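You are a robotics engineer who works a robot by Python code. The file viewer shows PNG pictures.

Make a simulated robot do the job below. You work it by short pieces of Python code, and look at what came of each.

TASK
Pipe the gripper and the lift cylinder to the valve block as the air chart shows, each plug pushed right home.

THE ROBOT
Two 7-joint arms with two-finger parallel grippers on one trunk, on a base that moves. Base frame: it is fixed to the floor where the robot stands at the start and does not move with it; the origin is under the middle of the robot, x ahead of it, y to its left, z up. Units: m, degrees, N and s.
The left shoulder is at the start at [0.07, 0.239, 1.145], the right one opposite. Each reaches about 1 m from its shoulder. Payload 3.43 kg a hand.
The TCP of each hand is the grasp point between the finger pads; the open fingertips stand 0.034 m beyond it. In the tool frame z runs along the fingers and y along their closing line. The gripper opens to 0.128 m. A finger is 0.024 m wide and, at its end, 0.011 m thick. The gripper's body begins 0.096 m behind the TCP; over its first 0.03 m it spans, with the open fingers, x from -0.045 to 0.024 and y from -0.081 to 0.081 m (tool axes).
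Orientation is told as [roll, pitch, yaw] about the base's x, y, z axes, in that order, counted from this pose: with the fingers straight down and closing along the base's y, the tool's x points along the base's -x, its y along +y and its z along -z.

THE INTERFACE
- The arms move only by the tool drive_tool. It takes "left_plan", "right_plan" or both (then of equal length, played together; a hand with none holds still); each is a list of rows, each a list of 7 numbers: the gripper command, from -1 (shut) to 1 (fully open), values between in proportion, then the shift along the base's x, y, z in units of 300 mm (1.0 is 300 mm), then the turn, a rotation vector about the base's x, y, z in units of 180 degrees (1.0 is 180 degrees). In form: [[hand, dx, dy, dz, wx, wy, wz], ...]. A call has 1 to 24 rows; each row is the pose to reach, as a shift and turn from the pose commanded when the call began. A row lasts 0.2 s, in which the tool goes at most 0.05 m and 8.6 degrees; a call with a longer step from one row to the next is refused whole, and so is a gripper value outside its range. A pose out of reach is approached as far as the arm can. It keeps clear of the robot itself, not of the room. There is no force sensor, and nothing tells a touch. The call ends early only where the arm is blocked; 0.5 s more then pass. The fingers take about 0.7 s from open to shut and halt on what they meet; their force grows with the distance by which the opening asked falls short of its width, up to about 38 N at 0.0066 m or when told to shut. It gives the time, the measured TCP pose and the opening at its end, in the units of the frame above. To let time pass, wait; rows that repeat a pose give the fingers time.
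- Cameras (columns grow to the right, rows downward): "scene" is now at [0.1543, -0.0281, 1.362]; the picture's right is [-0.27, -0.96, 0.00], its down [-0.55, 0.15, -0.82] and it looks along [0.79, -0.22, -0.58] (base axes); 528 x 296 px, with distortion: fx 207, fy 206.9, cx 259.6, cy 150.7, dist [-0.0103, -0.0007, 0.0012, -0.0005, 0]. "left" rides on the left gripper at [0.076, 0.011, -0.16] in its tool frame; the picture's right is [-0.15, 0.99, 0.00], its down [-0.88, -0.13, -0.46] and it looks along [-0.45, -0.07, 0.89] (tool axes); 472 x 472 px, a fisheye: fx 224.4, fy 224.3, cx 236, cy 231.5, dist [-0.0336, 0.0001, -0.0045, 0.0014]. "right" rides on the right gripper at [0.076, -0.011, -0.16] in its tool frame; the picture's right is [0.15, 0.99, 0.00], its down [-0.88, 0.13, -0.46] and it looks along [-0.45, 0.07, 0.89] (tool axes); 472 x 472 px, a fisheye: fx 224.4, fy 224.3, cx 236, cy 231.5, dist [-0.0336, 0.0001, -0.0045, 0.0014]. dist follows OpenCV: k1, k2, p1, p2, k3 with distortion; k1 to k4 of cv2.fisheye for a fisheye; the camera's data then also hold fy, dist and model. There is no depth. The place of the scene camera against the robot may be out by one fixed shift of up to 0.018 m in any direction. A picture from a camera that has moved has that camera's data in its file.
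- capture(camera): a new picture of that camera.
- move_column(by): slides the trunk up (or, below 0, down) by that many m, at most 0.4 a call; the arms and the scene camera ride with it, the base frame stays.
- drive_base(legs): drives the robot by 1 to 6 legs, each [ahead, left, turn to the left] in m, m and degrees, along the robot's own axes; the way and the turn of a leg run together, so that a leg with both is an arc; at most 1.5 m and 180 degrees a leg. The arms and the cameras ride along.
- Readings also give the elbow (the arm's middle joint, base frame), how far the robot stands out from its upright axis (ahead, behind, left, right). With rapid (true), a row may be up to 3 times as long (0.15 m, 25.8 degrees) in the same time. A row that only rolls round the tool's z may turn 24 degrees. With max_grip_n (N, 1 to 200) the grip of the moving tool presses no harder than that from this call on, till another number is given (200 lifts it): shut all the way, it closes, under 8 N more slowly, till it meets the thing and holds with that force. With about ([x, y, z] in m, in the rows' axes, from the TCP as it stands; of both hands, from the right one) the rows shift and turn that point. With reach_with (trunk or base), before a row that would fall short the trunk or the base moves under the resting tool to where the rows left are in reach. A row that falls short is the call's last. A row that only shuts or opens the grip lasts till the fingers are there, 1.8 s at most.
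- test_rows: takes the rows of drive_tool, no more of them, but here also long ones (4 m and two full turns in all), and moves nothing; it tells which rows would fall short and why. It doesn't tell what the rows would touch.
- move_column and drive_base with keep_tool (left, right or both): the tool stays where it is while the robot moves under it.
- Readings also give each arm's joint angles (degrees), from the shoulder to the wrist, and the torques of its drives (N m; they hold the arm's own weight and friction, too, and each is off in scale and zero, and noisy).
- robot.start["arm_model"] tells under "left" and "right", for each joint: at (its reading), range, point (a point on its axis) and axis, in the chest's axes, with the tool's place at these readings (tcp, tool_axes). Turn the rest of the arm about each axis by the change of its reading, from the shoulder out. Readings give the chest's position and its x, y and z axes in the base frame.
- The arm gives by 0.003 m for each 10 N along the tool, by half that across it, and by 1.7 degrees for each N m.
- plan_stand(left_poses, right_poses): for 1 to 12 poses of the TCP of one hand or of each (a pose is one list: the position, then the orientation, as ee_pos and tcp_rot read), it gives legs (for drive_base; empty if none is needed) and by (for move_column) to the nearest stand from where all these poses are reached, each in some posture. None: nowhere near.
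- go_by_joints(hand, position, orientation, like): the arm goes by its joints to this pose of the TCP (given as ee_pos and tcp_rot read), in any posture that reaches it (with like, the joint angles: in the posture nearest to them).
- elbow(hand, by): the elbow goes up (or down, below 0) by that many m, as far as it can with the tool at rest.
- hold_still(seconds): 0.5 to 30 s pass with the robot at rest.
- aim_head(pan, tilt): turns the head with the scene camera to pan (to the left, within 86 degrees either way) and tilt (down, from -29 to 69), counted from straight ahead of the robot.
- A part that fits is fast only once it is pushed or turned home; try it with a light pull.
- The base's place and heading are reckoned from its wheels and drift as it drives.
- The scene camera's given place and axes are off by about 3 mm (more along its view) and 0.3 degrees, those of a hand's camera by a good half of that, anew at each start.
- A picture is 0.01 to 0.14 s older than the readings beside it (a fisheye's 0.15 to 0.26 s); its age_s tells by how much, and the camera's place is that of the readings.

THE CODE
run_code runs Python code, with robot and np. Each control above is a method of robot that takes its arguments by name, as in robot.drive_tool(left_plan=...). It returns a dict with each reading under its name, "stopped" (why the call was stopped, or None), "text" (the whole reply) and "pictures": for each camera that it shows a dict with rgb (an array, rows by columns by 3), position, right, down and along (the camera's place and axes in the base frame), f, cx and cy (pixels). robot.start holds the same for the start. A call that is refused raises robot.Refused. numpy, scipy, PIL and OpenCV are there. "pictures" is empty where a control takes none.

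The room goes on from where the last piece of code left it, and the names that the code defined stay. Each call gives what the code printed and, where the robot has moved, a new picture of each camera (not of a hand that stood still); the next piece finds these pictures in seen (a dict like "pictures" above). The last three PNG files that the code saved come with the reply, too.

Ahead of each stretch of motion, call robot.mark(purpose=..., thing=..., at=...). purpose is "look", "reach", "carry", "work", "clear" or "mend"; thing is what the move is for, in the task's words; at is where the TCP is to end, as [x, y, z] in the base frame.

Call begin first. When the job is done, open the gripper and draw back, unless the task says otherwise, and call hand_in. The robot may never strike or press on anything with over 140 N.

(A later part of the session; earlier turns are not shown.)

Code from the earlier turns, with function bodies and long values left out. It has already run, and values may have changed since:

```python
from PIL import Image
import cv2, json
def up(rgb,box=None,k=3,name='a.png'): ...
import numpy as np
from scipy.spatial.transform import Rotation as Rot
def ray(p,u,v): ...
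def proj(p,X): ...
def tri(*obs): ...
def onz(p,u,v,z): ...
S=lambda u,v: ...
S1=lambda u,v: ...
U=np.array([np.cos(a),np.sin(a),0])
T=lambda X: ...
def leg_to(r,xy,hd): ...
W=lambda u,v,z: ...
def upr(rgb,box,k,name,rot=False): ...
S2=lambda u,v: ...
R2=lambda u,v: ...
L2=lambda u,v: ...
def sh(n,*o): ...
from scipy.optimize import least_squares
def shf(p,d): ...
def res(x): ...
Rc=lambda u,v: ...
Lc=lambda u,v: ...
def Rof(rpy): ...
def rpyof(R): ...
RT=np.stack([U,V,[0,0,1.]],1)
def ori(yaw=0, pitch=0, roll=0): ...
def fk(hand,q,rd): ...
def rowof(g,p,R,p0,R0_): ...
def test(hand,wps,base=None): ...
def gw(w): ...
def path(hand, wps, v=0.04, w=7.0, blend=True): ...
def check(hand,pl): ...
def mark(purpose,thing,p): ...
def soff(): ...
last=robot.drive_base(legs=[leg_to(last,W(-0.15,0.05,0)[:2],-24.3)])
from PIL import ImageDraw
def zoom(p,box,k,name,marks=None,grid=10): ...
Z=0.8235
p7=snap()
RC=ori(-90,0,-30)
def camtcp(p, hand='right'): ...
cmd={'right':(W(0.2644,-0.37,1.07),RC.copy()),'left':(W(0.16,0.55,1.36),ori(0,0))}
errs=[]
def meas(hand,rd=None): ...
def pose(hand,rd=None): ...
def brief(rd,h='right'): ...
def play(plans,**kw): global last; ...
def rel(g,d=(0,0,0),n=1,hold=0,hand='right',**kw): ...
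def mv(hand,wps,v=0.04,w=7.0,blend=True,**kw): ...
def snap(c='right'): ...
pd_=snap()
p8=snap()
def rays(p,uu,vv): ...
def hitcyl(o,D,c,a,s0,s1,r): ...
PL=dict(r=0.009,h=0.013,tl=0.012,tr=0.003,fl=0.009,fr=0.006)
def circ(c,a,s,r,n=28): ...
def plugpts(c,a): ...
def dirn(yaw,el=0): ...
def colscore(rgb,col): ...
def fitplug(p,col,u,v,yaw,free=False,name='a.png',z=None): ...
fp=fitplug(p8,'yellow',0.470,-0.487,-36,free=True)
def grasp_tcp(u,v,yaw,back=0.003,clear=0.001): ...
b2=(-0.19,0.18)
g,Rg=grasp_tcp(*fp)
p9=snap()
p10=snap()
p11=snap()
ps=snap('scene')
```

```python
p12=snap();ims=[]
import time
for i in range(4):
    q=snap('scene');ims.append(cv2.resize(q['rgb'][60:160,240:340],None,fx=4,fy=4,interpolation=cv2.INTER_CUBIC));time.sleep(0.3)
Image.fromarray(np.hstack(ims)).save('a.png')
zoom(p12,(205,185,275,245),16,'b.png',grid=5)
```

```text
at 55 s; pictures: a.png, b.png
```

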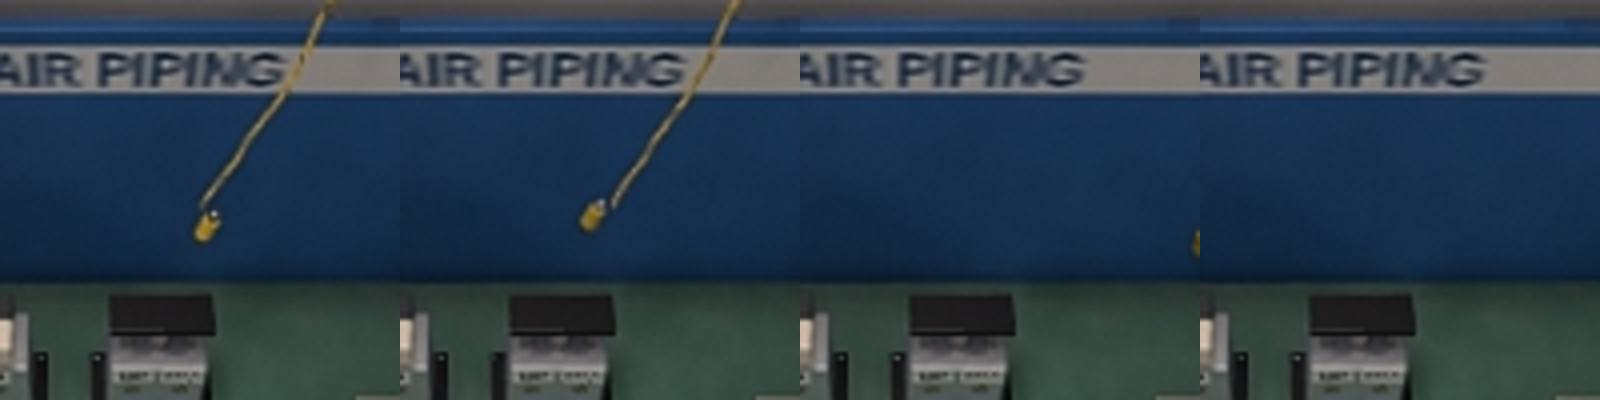

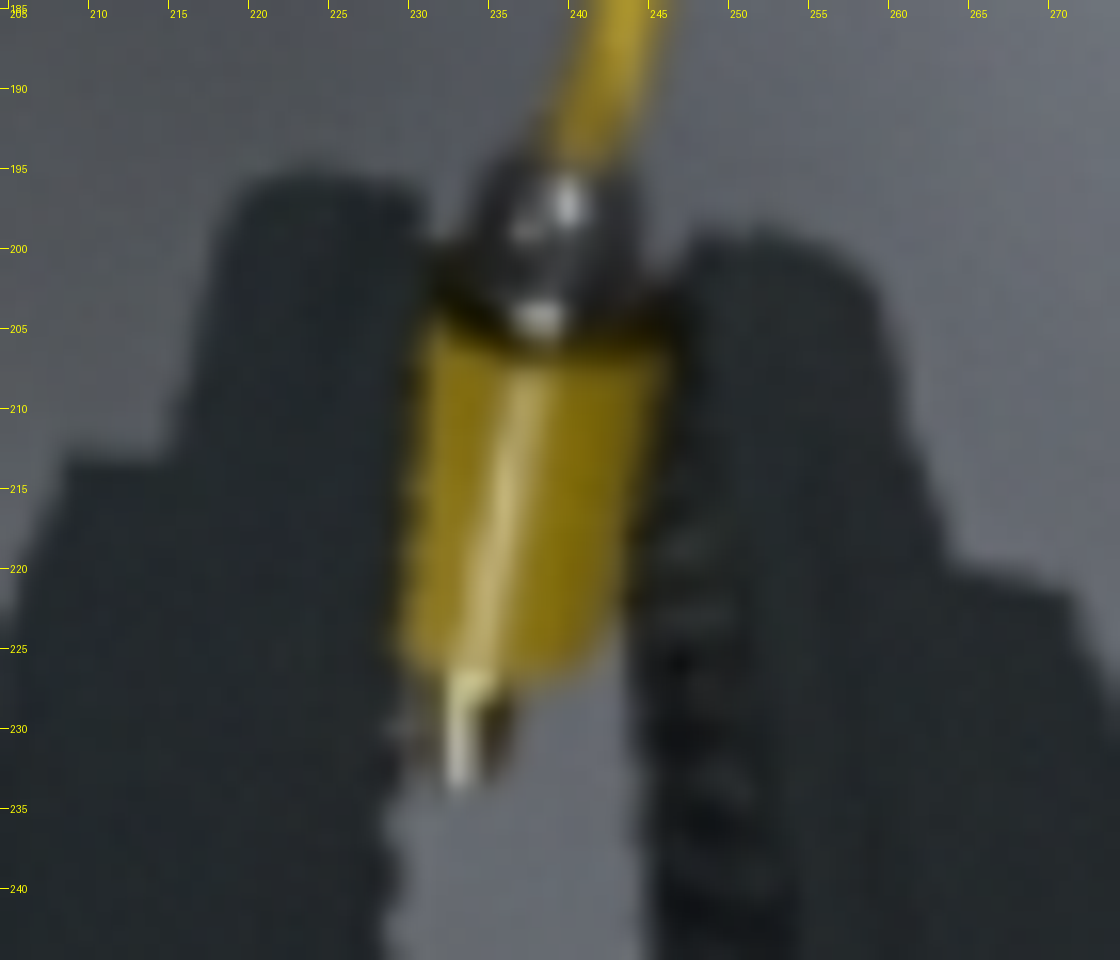

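```python
def rebase(r0,r1):
    # carry the commanded poses along with the base
    x0,y0,h0=r0['robot x, y, heading'];x1,y1,h1=r1['robot x, y, heading'];Rz=Rot.from_euler('z',h1-h0,degrees=True).as_matrix()
    for h in cmd: cmd[h]=(Rz@(cmd[h][0]-[x0,y0,0])+[x1,y1,0],Rz@cmd[h][1])
mark('carry','yellow tube',(0.33,0.40,0.97))
r0=last;last=robot.drive_base(legs=[leg_to(last,W(-0.19,0.18,0)[:2],-24.3)]);rebase(r0,last);print(last['stopped'],T(np.array(last['robot x, y, heading'][:2]+[0])),last['robot x, y, heading'])
brief(last);brief(last,'left')
wl=[((0.33,0.02,1.57),ori(-30,55),None,0.025),((0.29,0.02,1.43),ori(-30,42),None,0.025),((0.28,0.18,1.22),ori(-20,30),None,0.03),((0.29,0.33,1.02),ori(-5,18),None,0.03)]
check('right',path('right',wl))
```

```text
None [-0.19    0.1717  0.    ] [0.5495, 0.2237, -24.2]
right T [ 0.4377 -0.0742  1.6079] ypr [-34.6  64.5   0. ] err mm [-1.6  5.1 -2.1] [0.3 0.4 0.3] w 0.0138 q [141.0, 32.1, -110.7, 114.6, -110.0, 101.5, -76.2] tq [15.19, -4.35, 7.68, -8.43, -1.52, 0.39, 0.04] stop None t 57.0
left T [0.1172 0.6744 1.3591] ypr [ 0.1 -0.2  0.1] err mm [-0.9  4.2 -0.9] [ 0.1  0.2 -0. ] w 0.1282 q [112.0, 96.3, -79.7, 132.1, -69.0, 115.0, -139.8] tq [6.18, -7.6, 7.06, -3.98, -0.28, -0.03, 0.04] stop None t 57.0
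right 30 every row is in reach
at 57 s; pictures: scene, right, left
```

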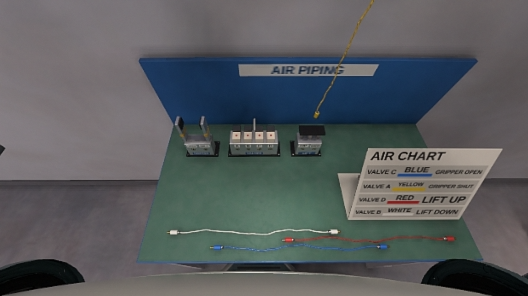

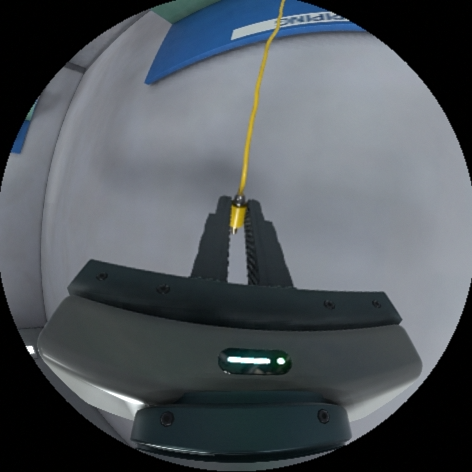

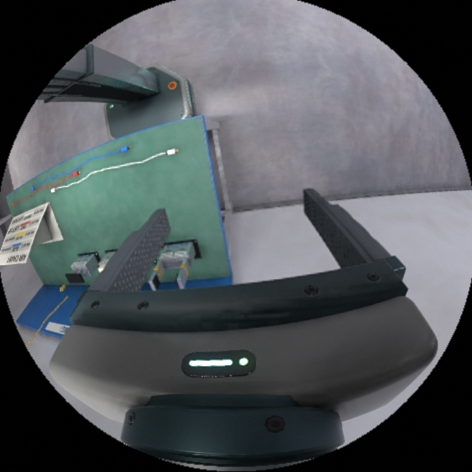

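```python
for h in cmd: cmd[h]=(cmd[h][0]+RT@np.array([-0.001,0.004,-0.001]),cmd[h][1])
errs.clear()
mv('right',wl)
pA=snap();ps=snap('scene')
def zr(p,box,k,name,marks=None,grid=10):
    # zoom, turned upright (hand pictures are upside down)
    im=Image.fromarray(p['rgb']).crop(box);im=im.resize((im.width*k,im.height*k),Image.BICUBIC).rotate(180);d=ImageDraw.Draw(im)
    fx=lambda x:(box[2]-x-.5)*k;fy=lambda y:(box[3]-y-.5)*k
    for x in range(int(np.ceil(box[0]/grid))*grid,box[2],grid): d.line([fx(x),0,fx(x),8],fill=(255,255,0));d.text((fx(x)+2,8),str(x),fill=(255,255,0))
    for y in range(int(np.ceil(box[1]/grid))*grid,box[3],grid): d.line([0,fy(y),8,fy(y)],fill=(255,255,0));d.text((10,fy(y)-5),str(y),fill=(255,255,0))
    for m in (marks if marks is not None else []): d.ellipse([fx(m[0])-1.5,fy(m[1])-1.5,fx(m[0])+1.5,fy(m[1])+1.5],fill=(255,0,255))
    im.save(name)
zr(pA,(60,140,380,300),5,'a.png')
```

```text
right 29 every row is in reach
right T [0.2888 0.3321 1.0204] ypr [-4.7 17.6 -0.1] err mm [-1.2  2.1  0.4] [-0.1  0.4  0.3] w 0.0138 q [87.1, -11.4, -119.7, 97.6, -114.2, 70.5, -56.5] tq [18.54, 0.3, 8.3, -1.81, -0.48, 0.23, -0.04] stop None t 67.6
at 68 s; pictures: scene, right, a.png
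```

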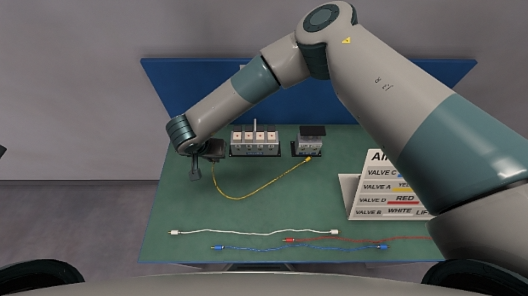

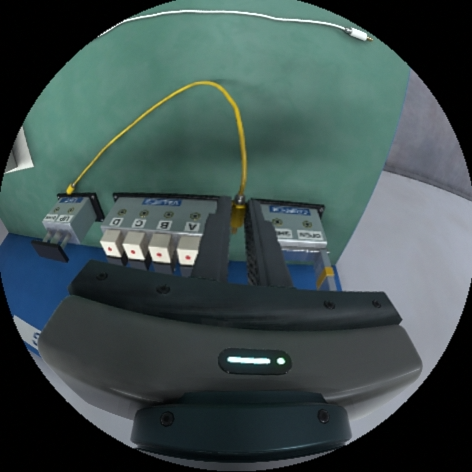

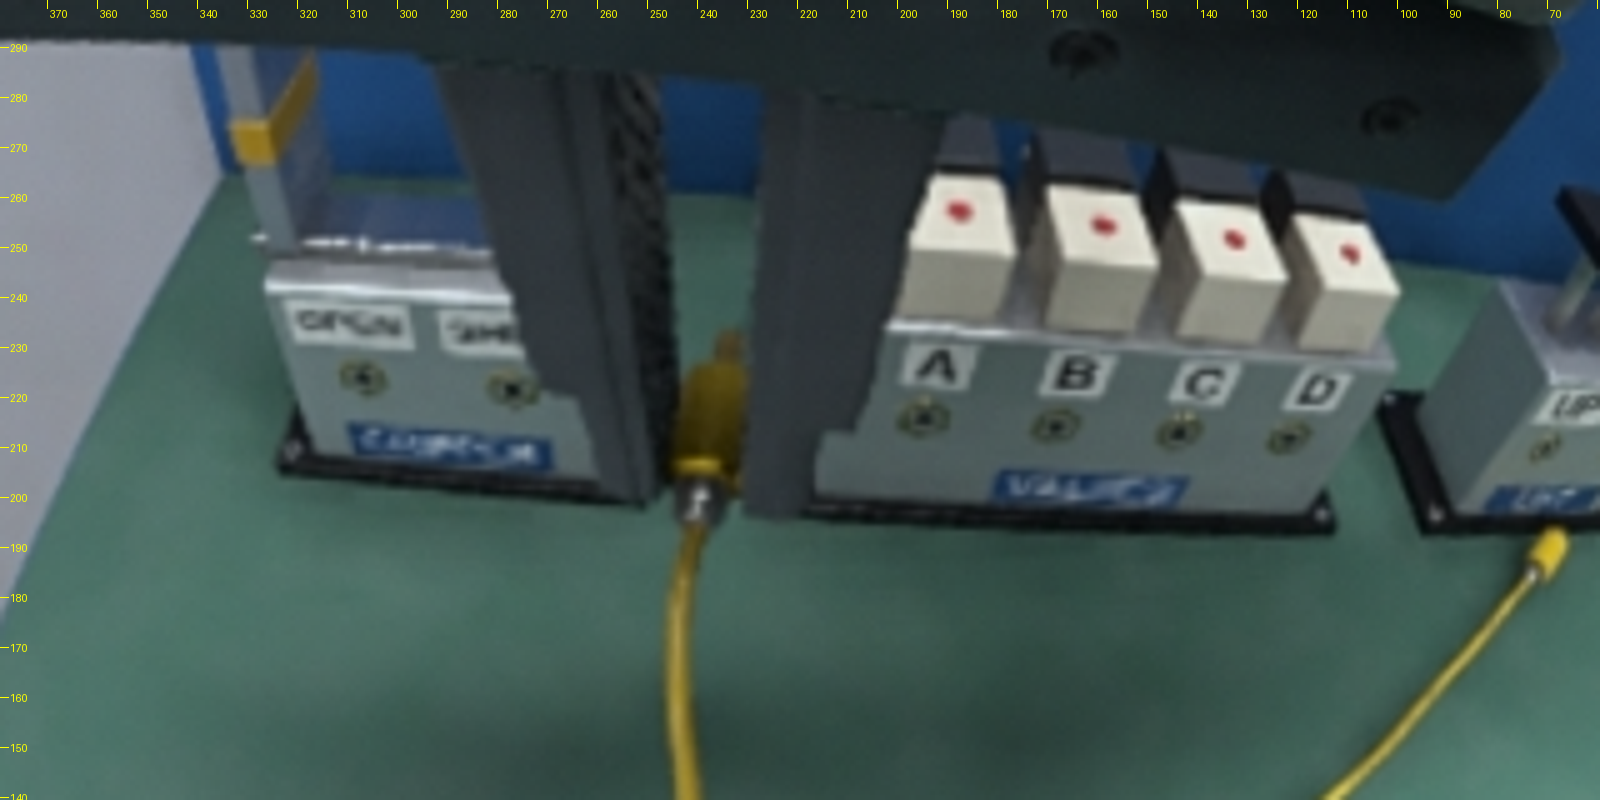

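```python
for n,p in dict(pd=pd_,p8=p8,p9=p9,p10=p10,p11=p11,p12=p12,pA=pA).items():
    pm,Rm=p['meas'];pc_,Rc_=p['cmd']
    print(n,(Rm.T@(p['position']-pm)*1e3).round(1),Rm.T@p['along'],Rm.T@p['right'],'| cmd',(Rc_.T@(p['position']-pc_)*1e3).round(1),Rc_.T@p['along'])
zoom(pA,(100,185,210,265),13,'a.png',grid=5);zoom(pA,(250,190,340,260),15,'b.png',grid=5);zoom(pA,(30,170,120,270),11,'c.png',grid=5)
```

```text
pd [  75.6  -11.8 -158.5] [-0.4481  0.0658  0.8917] [0.1466 0.9891 0.0007] | cmd [  76.2  -12.5 -163.5] [-0.4467  0.063   0.8926]
p8 [  77.1  -12.3 -159.5] [-0.4527  0.0701  0.8888] [ 0.1498  0.9887 -0.0017] | cmd [  74.2  -12.1 -163.2] [-0.4418  0.0701  0.8943]
p9 [  75.   -11.3 -159. ] [-0.4492  0.0657  0.891 ] [0.1465 0.9892 0.0009] | cmd [  74.4  -10.6 -159.4] [-0.4456  0.0663  0.8928]
p10 [  75.6  -12.  -158.1] [-0.4503  0.0656  0.8905] [0.1474 0.9892 0.0017] | cmd [  76.2  -11.7 -158.3] [-0.4515  0.0698  0.8896]
p11 [  76.4  -10.8 -158.6] [-0.4499  0.0678  0.8905] [ 0.1476  0.9891 -0.0007] | cmd [  76.   -11.3 -158.5] [-0.4436  0.0647  0.8938]
p12 [  75.9  -12.8 -158.7] [-0.4497  0.0671  0.8908] [ 0.1466  0.9891 -0.0006] | cmd [  76.1  -12.5 -161. ] [-0.4464  0.0712  0.8921]
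pA [  75.7  -10.7 -158.2] [-0.4509  0.0653  0.8901] [0.144  0.9896 0.0003] | cmd [  75.7   -9.  -159.5] [-0.4444  0.0674  0.8932]
at 68 s; pictures: a.png, b.png, c.png
```

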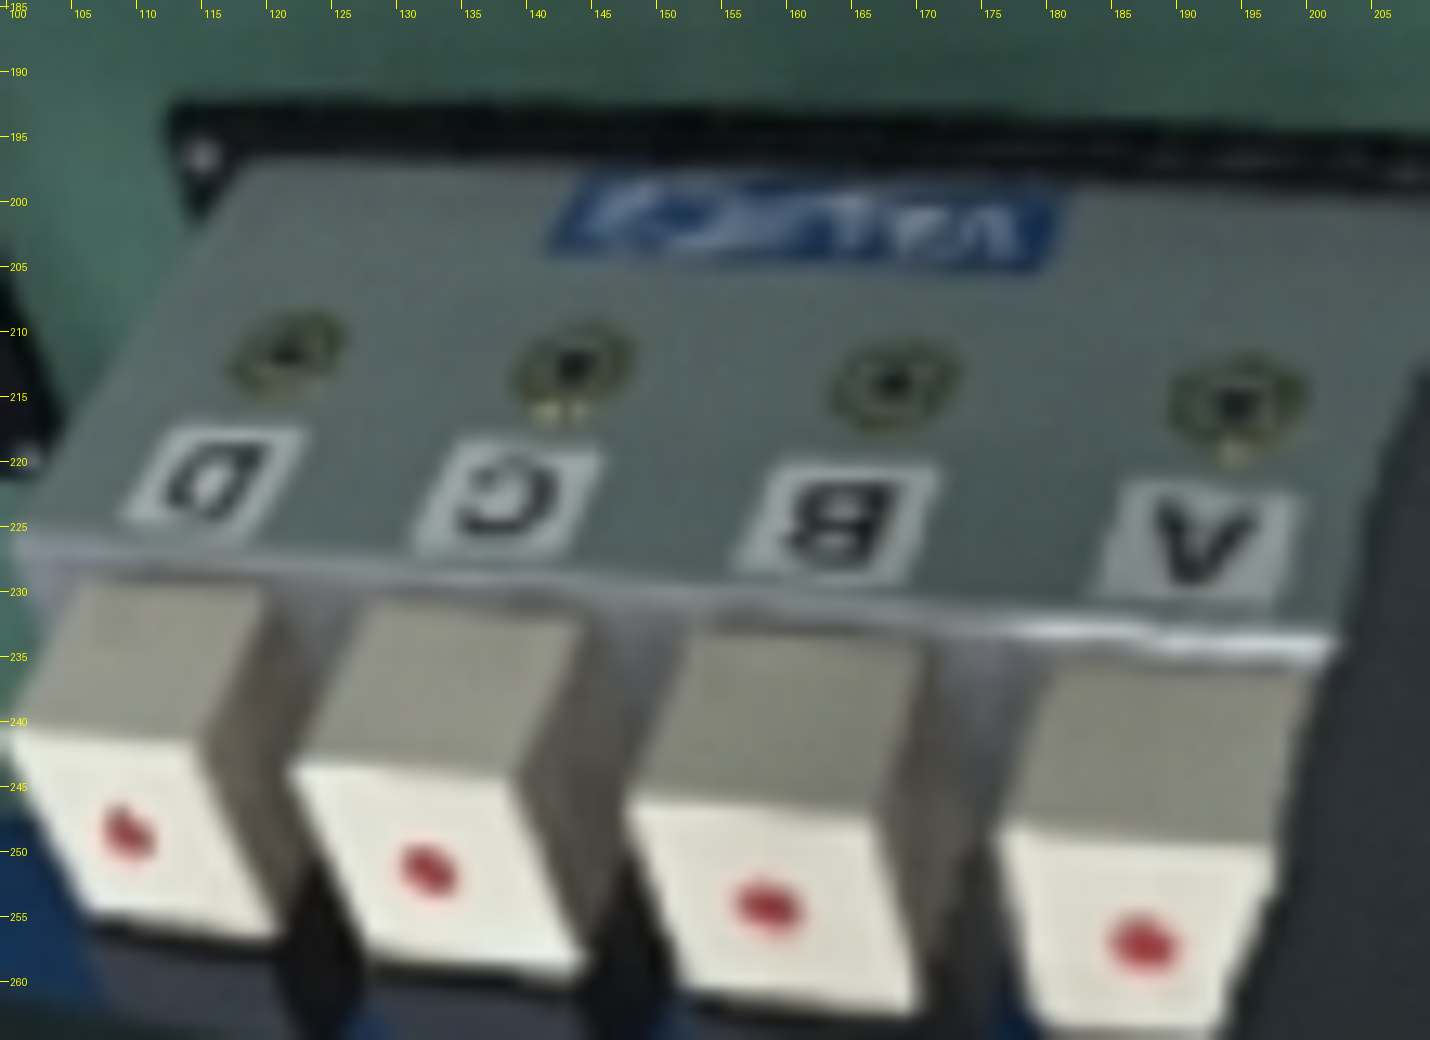

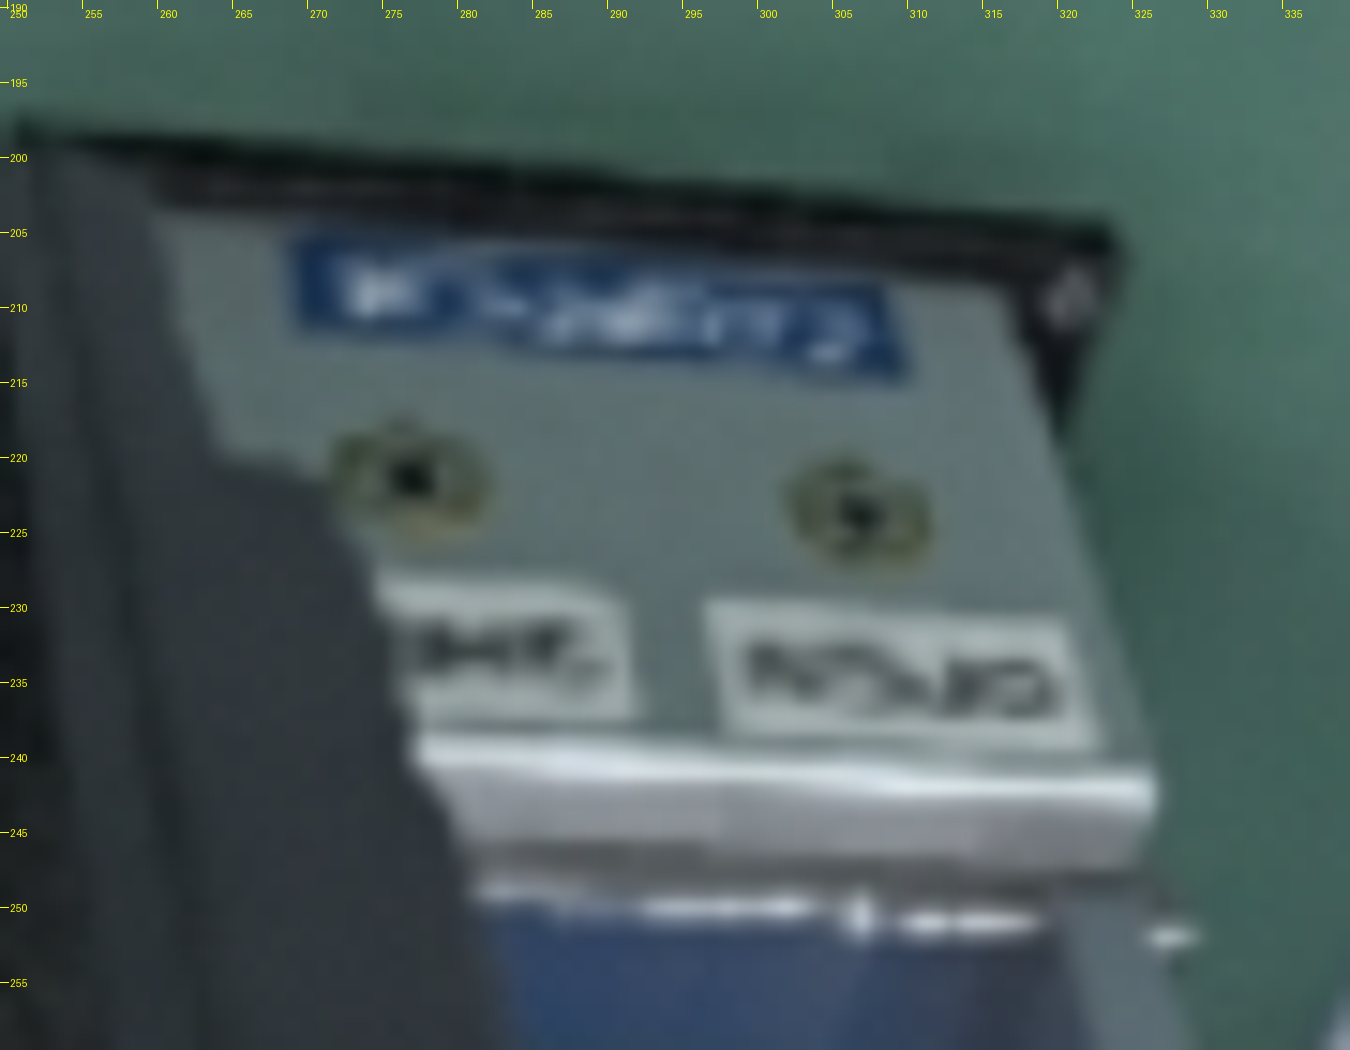

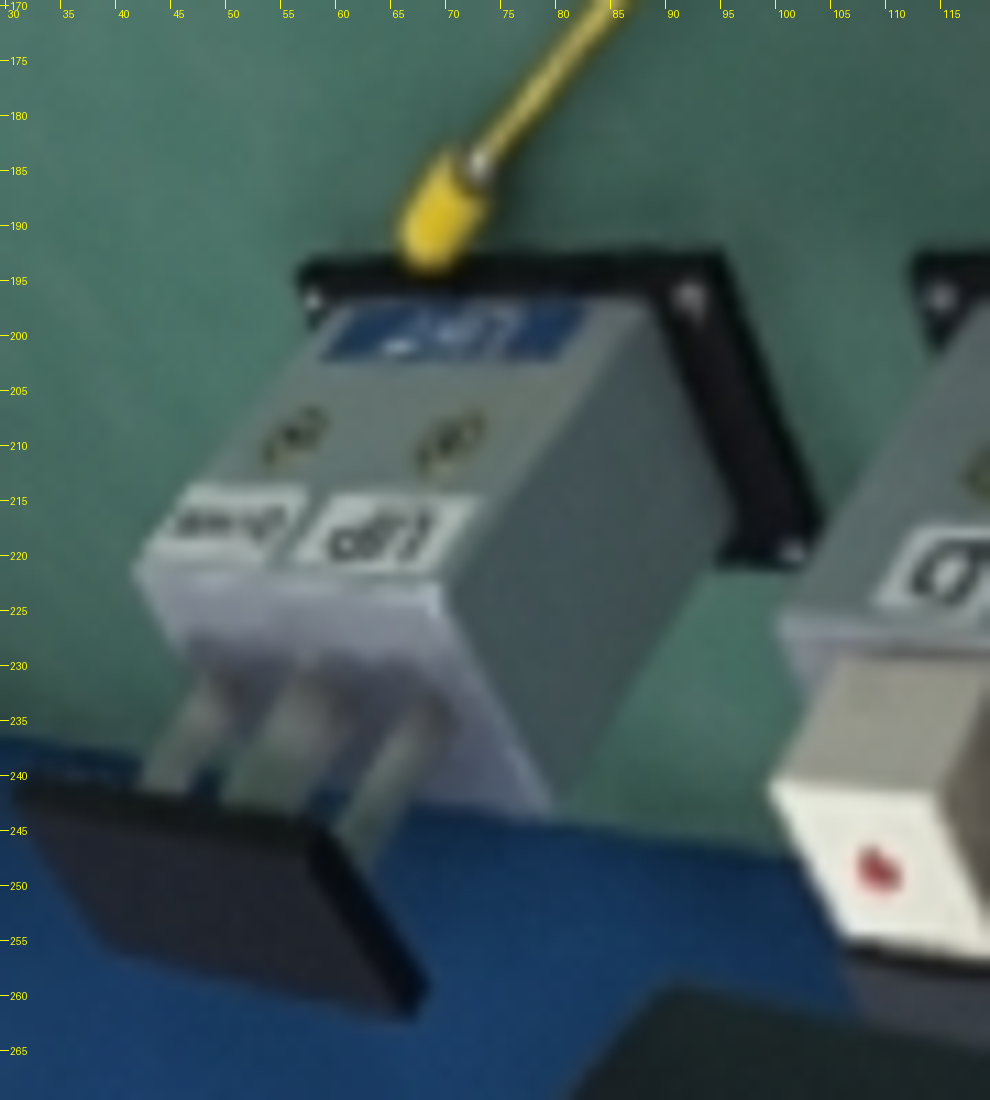

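```python
ob={}  # picture name -> {feature: pixel}
pics={'pA':pA}
ob['pA']=dict(D=(121.6,211.7),C=(143.5,212.8),B=(168.2,214.0),A=(194.7,215.6),SHUT=(277,221.4),OPEN=(306.8,223.8),UP=(70.3,209.9),DOWN=(56.2,209.2),dD=(109.5,248.7),dC=(132.5,251.4),dB=(158.6,254.3),dA=(187.5,257.2),sV=(115,196.6),sG=(320.8,209.6),sL=(92.1,196.4))
def onu(p,u,v,uu):
    o,d=ray(p,u,v);return o+d*(uu-T(o)[0])/(d@U)
for k in ('dA','dB','dC','dD'): print(k,T(onz(pA,*ob['pA'][k],0.944)))
for n,(u,v) in dict(pl1=(112.5,192.3),pl2=(200,194.3),pl3=(260,198.5),pl4=(322.5,204),pl5=(94.5,192.3),pl6=(58,193.3)).items(): print(n,T(onz(pA,u,v,Z)))
for n,(u,v) in dict(f1=(119,196.6),f2=(200,199.2),f3=(262,203.5),f4=(315,208.5)).items(): print(n,T(onz(pA,u,v,Z+.006)))
for k in ('OPEN','SHUT','A','B','C','D','UP','DOWN'): print(k,T(onu(pA,*ob['pA'][k],0.406)))
print('plug2',T(onz(pA,69.5,189.3,Z+.008)),T(onz(pA,73,184.3,Z+.008)))
zoom(ps,(170,110,340,170),9,'a.png',grid=10)
# plug in the hand
Rm=p9['meas'][1];pm=p9['meas'][0]
c=W(fp[0],fp[1],Z+.008);a=dirn(fp[2]);print('in tool',Rm.T@(c-pm),Rm.T@a)
zoom(p9,(215,185,265,245),16,'b.png',proj(p9,plugpts(c,a)),grid=5)
```

```text
dA [0.4311 0.2637 0.944 ]
dB [0.4308 0.2172 0.944 ]
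dC [0.4308 0.171  0.944 ]
dD [0.431 0.125 0.944]
pl1 [0.4028 0.0805 0.8235]
pl2 [0.4015 0.2649 0.8235]
pl3 [0.4017 0.3726 0.8235]
pl4 [0.4001 0.4921 0.8235]
pl5 [0.4028 0.0316 0.8235]
pl6 [ 0.4037 -0.0937  0.8235]
f1 [0.4089 0.0981 0.8295]
f2 [0.408  0.2656 0.8295]
f3 [0.408  0.3767 0.8295]
f4 [0.408  0.4775 0.8295]
OPEN [0.406  0.4509 0.8769]
SHUT [0.406  0.3992 0.8771]
A [0.406  0.265  0.8773]
B [0.406  0.2195 0.8773]
C [0.406  0.1737 0.8778]
D [0.406  0.1287 0.8778]
UP [ 0.406  -0.0044  0.879 ]
DOWN [ 0.406  -0.0536  0.8783]
plug2 [ 0.3878 -0.0352  0.8315] [ 0.3751 -0.0172  0.8315]
in tool [-0.003  -0.0007  0.0309] [-0.9668 -0.0066  0.2555]
at 68 s; pictures: a.png, b.png
```

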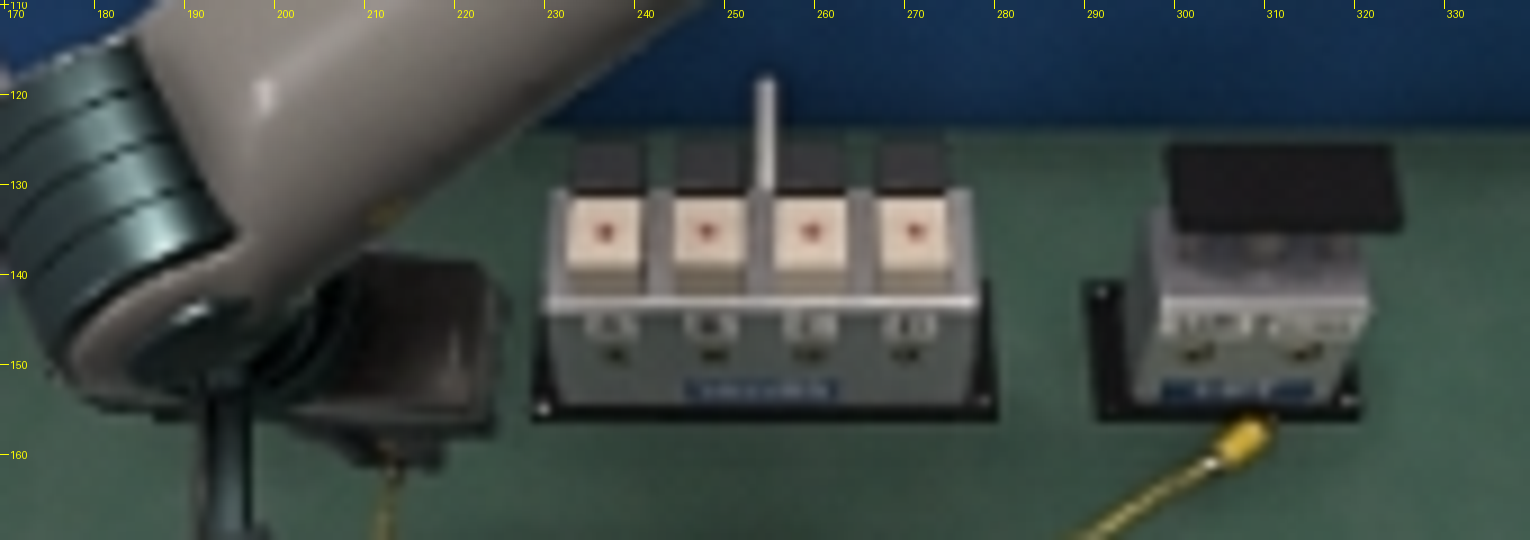

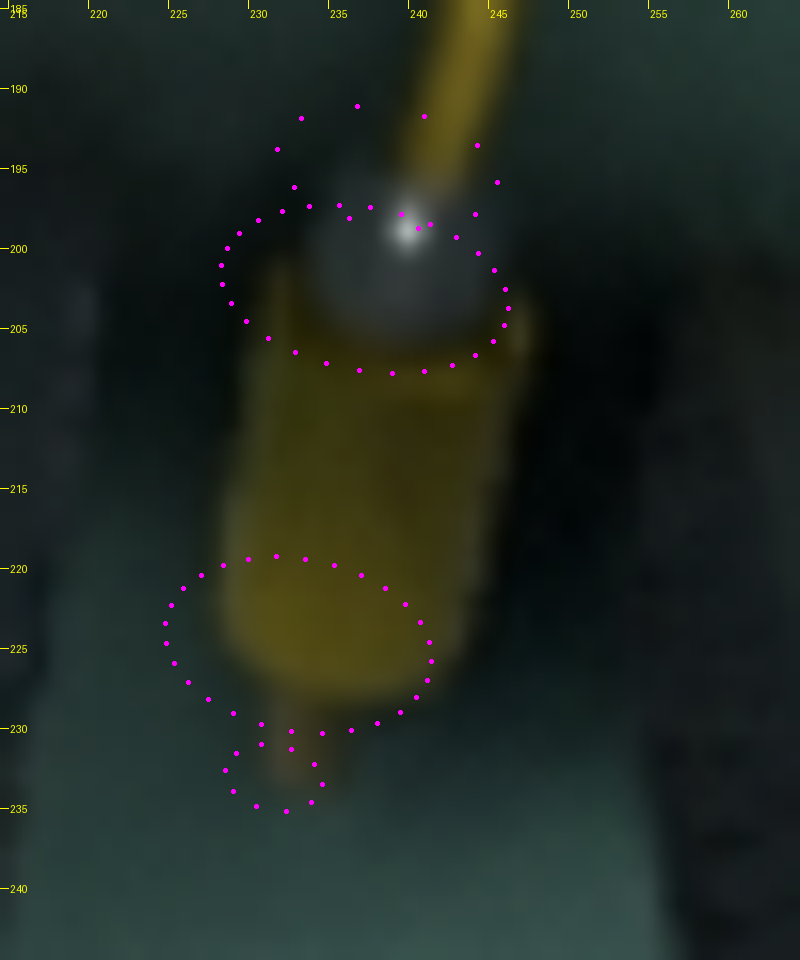

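```python
cmd['right']=(cmd['right'][0]+RT@np.array([-0.0005,0.001,0]),cmd['right'][1])
AX=np.array([-np.cos(np.radians(15)),0,np.sin(np.radians(15))])
tipT=np.array([-0.002,0,0.0305])+0.023*AX
RI=ori(0,15)
def tcp_for(tip,R=RI,t=None): return T(W(*tip)-R@(tipT if t is None else t))
mark('carry','yellow plug to the gripper SHUT port',tcp_for((0.416,0.399,0.877)))
mv('right',[(tcp_for((0.355,0.392,0.905)),RI,None,0.03),(tcp_for((0.376,0.399,0.878)),RI,None,0.018)])
pB=snap();pics['pB']=pB
zoom(pB,(190,185,330,290),10,'a.png',grid=5);zoom(pB,(30,190,170,290),10,'b.png',grid=5)
```

```text
right 6 every row is in reach
right T [0.3427 0.4014 0.9054] ypr [ 0.2 14.5  0.1] err mm [-0.5  2.4 -1.5] [0.1 0.5 0.2] w 0.0138 q [69.7, -18.2, -117.7, 64.9, -116.3, 64.2, -82.7] tq [18.67, -4.58, 7.81, -1.35, -0.32, 0.18, -0.01] stop None t 69.5
at 69 s; pictures: scene, right, a.png, b.png
```

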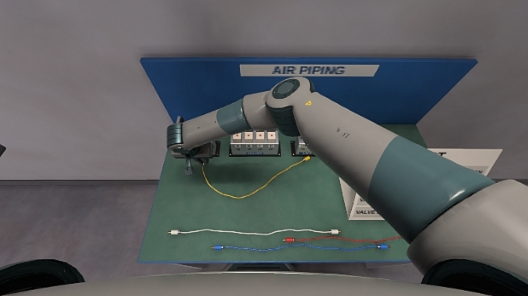

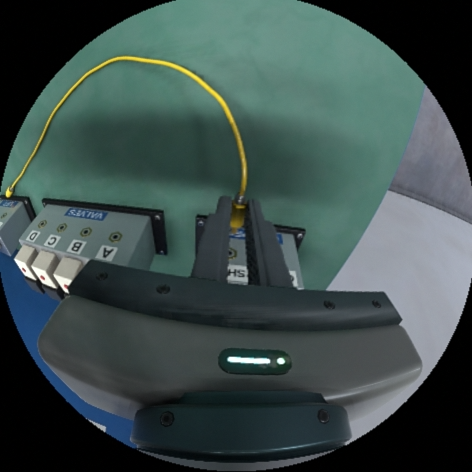

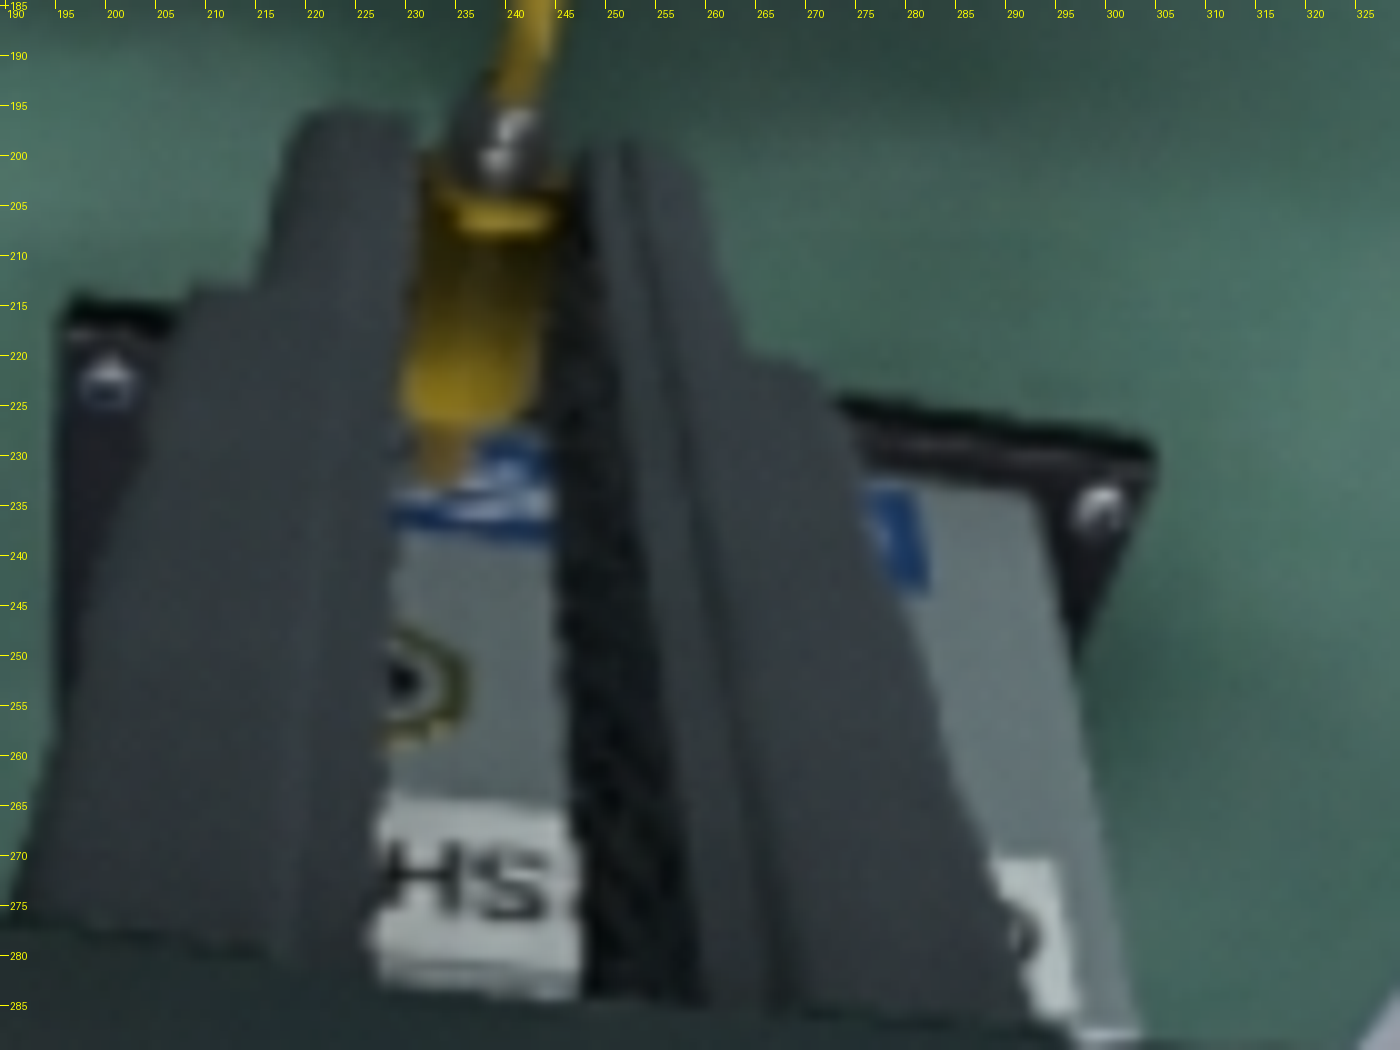

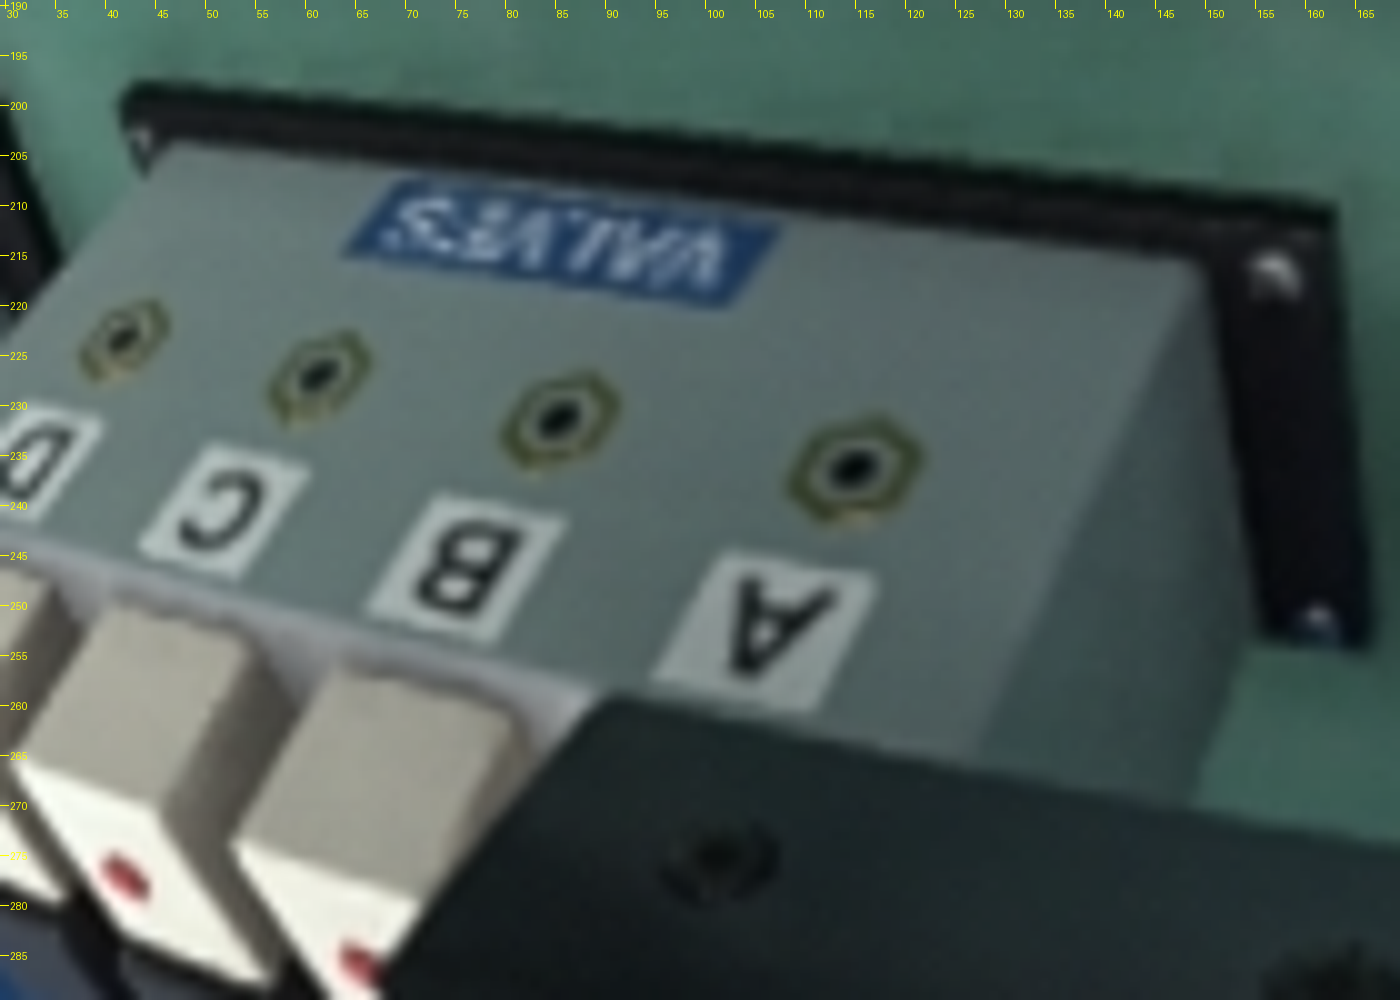

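```python
def dark(p,u,v,rad=2.2,sign=1,ch=None):
    g=p['rgb'].astype(np.float32).mean(-1) if ch is None else ch
    for _ in range(3):
        s_=np.arange(-rad,rad+.01,.2);X,Y=np.meshgrid(s_,s_);m=X*X+Y*Y<=rad*rad
        I=cv2.remap(g,(u+X).astype(np.float32),(v+Y).astype(np.float32),cv2.INTER_CUBIC)*sign
        th=I[m].min()+0.55*(np.percentile(I[m],80)-I[m].min());w=np.clip(th-I,0,None)*m
        u+=(w*X).sum()/w.sum();v+=(w*Y).sum()/w.sum()
    return (round(float(u),2),round(float(v),2))
ob['pB']=dict(A=(114.8,236.3),B=(85.5,231.5),C=(61.4,227),D=(41.8,223.2),SHUT=(229.0,252.6),dC=(42.1,277.3),sG=(299.5,235.6),sV=(43.6,203.7),sV2=(156.7,217.3),
  vA1=(107.8,212.2),vA2=(102.5,220.4),vA3=(63.6,215),vA4=(69.5,207.3),gl=(282.5,244.2),pG=(304.7,228.5),pV=(42.5,197.6),pV2=(163,209.6),pG2=(196.5,213.8),lA1=(117.2,247),lA2=(101.8,244.4),lB1=(86.3,241.2),lB2=(73,238.7),lC1=(60.4,236.2),lC2=(50.4,233.8))
ob['pA'].update(vA1=(182.2,199.3),vA2=(179.8,205.8),vA3=(141.3,204),vA4=(144.4,197.8),gl=(310.3,215),pG=(323.3,204),pV=(112.6,192.3),lA1=(199.5,222.6),lA2=(185.8,221.6),lB1=(171.8,220.5),lB2=(159.3,220.2),lC1=(146,219.4),lC2=(134.5,218.5))
PORTS=['OPEN','SHUT','A','B','C','D','UP','DOWN']
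for n in('pA','pB'):
    for k in ob[n]:
        if k in PORTS and not(n=='pB' and k=='SHUT') and k not in('UP','DOWN'):
            o=ob[n][k];ob[n][k]=dark(pics[n],*o);print(n,k,o,ob[n][k])
pics['p7']=p7;ob['p7']=dict(dA=(379,157.8),dB=(371.7,185.7),dC=(363.2,212.7),dD=(354.2,237.9),sV=(341.3,231.7),sV2=(367.8,135.5),sL=(333,255.7))
CAMT={'right':np.array([0.0759,-0.0115,-0.1587])}
def camadj(p,x):
    q=dict(p);Rr=Rot.from_rotvec(x[3:6]).as_matrix();q['position']=np.array(p['position'])+x[:3]
    for k in('right','down','along'): q[k]=Rr@np.array(p[k])
    return q
def BA(names,loose=(),verbose=True):
    feats=sorted({k for n in names for k in ob[n] if sum(k in ob[m] for m in names)>=2 or k in PORTS})
    X0={}
    for k in feats:
        o=[(pics[n],*ob[n][k]) for n in names if k in ob[n]]
        X0[k]=T(tri(*o)[0]) if len(o)>1 and k not in PORTS else T(onu(*o[0],0.406))
    nc=len(names)
    def un(x): return {n:camadj(pics[n],x[6*i:6*i+6]) for i,n in enumerate(names)},{k:x[6*nc+3*j:6*nc+3*j+3] for j,k in enumerate(feats)},x[-4:]
    def rs(x):
        C,X,(uf,zp,su,sz)=un(x);o=[]
        for i,n in enumerate(names):
            sp,sr=(0.008,0.006) if n in loose else (0.0012,0.0035)
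            o+=list(x[6*i:6*i+3]/sp)+list(x[6*i+3:6*i+6]/sr)
            ks=[k for k in ob[n] if k in X];pr=np.atleast_2d(proj(C[n],[W(*X[k]) for k in ks]))
            for k,q in zip(ks,pr): o+=list((q-ob[n][k])/(0.25 if k in PORTS or k[0]=='d' else 0.5))
        for k in PORTS:
            if k in X: o+=[(X[k][0]-uf-su*(X[k][1]-.2))/1e-4,(X[k][2]-zp-sz*(X[k][1]-.2))/1e-4]
        o+=[su/0.01,sz/0.002]
        return np.array(o)
    x0=np.r_[np.zeros(6*nc),np.concatenate([X0[k] for k in feats]),0.406,0.877,0,0]
    f=least_squares(rs,x0,x_scale=1e-3,loss='soft_l1');C,X,g=un(f.x)
    if verbose:
        cov=np.linalg.inv(f.jac.T@f.jac);print('uf,zp,su,sz',g,np.sqrt(np.diag(cov))[-4:],'rms',np.sqrt(np.mean(f.fun**2)))
        for i,n in enumerate(names): print(n,(RT.T@f.x[6*i:6*i+3]*1e3).round(1),np.degrees(RT.T@f.x[6*i+3:6*i+6]).round(2))
        for k in feats: print(k,X[k],end='; ')
        print()
    return C,X
CB,XB=BA(['pA','pB','p7'],loose=('p7',))
```

```text
pA D (121.6, 211.7) (121.66, 211.74)
pA C (143.5, 212.8) (143.68, 212.75)
pA B (168.2, 214.0) (168.33, 214.05)
pA A (194.7, 215.6) (194.58, 215.7)
pA SHUT (277, 221.4) (276.99, 221.45)
pA OPEN (306.8, 223.8) (306.86, 223.89)
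pB A (114.8, 236.3) (114.9, 236.41)
pB B (85.5, 231.5) (85.4, 231.49)
pB C (61.4, 227) (61.33, 227.12)
pB D (41.8, 223.2) (41.84, 223.46)
uf,zp,su,sz [ 0.4092  0.8739 -0.0058 -0.0003] [0.0031 0.0033 0.0047 0.002 ] rms 0.24437625383601413
pA [-0.4  0.5  0.2] [0.01 0.03 0.2 ]
pB [ 0.4 -0.6 -0.1] [ 0.07 -0.02 -0.19]
p7 [-1.9  0.5 -0.5] [-0.01  0.03 -0.04]
A [0.4088 0.2655 0.8739]; B [0.4091 0.2195 0.8739]; C [0.4094 0.1733 0.8739]; D [0.4096 0.1274 0.8739]; DOWN [ 0.4107 -0.0582  0.874 ]; OPEN [0.4078 0.4538 0.8739]; SHUT [0.408  0.4014 0.8739]; UP [ 0.4104 -0.0087  0.874 ]; dA [0.4301 0.2654 0.9445]; dB [0.4301 0.2191 0.9445]; dC [0.43   0.1731 0.9449]; dD [0.4303 0.1272 0.9447]; gl [0.403  0.4626 0.8552]; lA1 [0.4081 0.2764 0.8901]; lA2 [0.4098 0.2536 0.8888]; lB1 [0.4092 0.23   0.889 ]; lB2 [0.4086 0.2083 0.8903]; lC1 [0.4094 0.1836 0.8899]; lC2 [0.4105 0.1605 0.8886]; pG [0.3924 0.4914 0.8329]; pV [0.4053 0.0798 0.8202]; sG [0.4053 0.4892 0.8329]; sL [0.4121 0.025  0.8263]; sV [0.4106 0.0887 0.8287]; sV2 [0.4101 0.3057 0.8284]; vA1 [0.4066 0.2354 0.8346]; vA2 [0.4089 0.2342 0.8498]; vA3 [0.41   0.1587 0.8491]; vA4 [0.4092 0.1586 0.8314];
at 69 s; pictures: none, as the robot has not moved
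```

```python
def edge(p,u,v0,v1,rise=True):
    g=p['rgb'].astype(np.float32).mean(-1);vs=np.arange(v0,v1,.1,dtype=np.float32)
    I=np.mean([cv2.remap(g,np.full((1,len(vs)),u+d,np.float32),(vs+d*0.1)[None].astype(np.float32),cv2.INTER_CUBIC)[0] for d in(-2,-1,0,1,2)],0)
    dI=np.gradient(cv2.GaussianBlur(I[None],(0,0),3)[0]);return float(vs[np.argmax(dI if rise else -dI)])
c=CB['pB']
for u in (60,120,135):
    e0=edge(pB,u,194,212,False);e1=edge(pB,u,e0+2,e0+9,True);X1=T(onu(c,u,e1,0.4105));print(u,e0,e1,X1,T(onz(c,u,e0,X1[2]-0.006)))
for u in (284,290):
    e0=edge(pB,u,220,230,False);e1=edge(pB,u,e0+3,e0+10,True);X1=T(onu(c,u,e1,0.4095));print(u,e0,e1,X1,T(onz(c,u,e0,X1[2]-0.006)))
print(pB['rgb'][222:236,286].mean(-1).round(),pB['rgb'][204:217,130].mean(-1).round())
# plug in the hand, from the bench height at the grip and the picture
q=dict(pB);pm,Rm=pB['meas']
def tool_cam(p,hand='right'):
    # camera in the tool frame (mean of the given data)
    q=dict(p);q['position']=CAMT[hand];sg=1 if hand=='right' else -1
    al=np.array([-0.4502,0.0667*sg,0.8904]);ri=np.array([0.1468*sg,0.9892,0.0003]);ri-=al*(ri@al);ri/=np.linalg.norm(ri);al/=np.linalg.norm(al)
    q['along']=al;q['right']=ri;q['down']=np.cross(al,ri);return q
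tc=tool_cam(pB);print(tc['down'])
def ppts(c,a):
    e1=np.array([0,1.,0]);e2=np.cross(a,e1);t=np.linspace(0,2*np.pi,24,endpoint=False);ci=lambda s,r:c+s*a+r*(np.outer(np.cos(t),e1)+np.outer(np.sin(t),e2))
    return np.vstack([ci(PL['h'],PL['r']),ci(-PL['h'],PL['r']),ci(PL['h']+PL['tl'],PL['tr'])[::2]])
PL.update(r=0.0075,h=0.012,tl=0.011,tr=0.0028)
zoom(p12,(220,190,260,240),20,'a.png',proj(tc,ppts(np.array([-0.0008,0.0003,0.0305]),AX)),grid=5)
zoom(pB,(220,190,260,260),14,'b.png',proj(tc,ppts(np.array([-0.0008,0.0003,0.0305]),AX)),grid=5)
```

```text
60 199.00030517578125 205.2005615234375 [0.4105 0.1329 0.8281] [0.4031 0.131  0.8221]
120 205.20068359375 212.20098876953125 [0.4105 0.2507 0.8272] [0.4034 0.2492 0.8212]
135 206.90078735351562 214.0010986328125 [0.4105 0.274  0.827 ] [0.4035 0.2725 0.821 ]
284 225.50033569335938 233.0006103515625 [0.4095 0.47   0.827 ] [0.4021 0.4686 0.821 ]
290 226.10037231445312 233.60064697265625 [0.4095 0.4783 0.8265] [0.402  0.4769 0.8205]
[ 81.  81.  81.  71.  28.  14.  32.  47.  34.  26.  31.  53.  93. 101.] [83. 81. 48. 16. 15. 24. 22. 18. 15. 38. 83. 89. 91.]
[-0.8808  0.1308 -0.4551]
at 69 s; pictures: a.png, b.png
```

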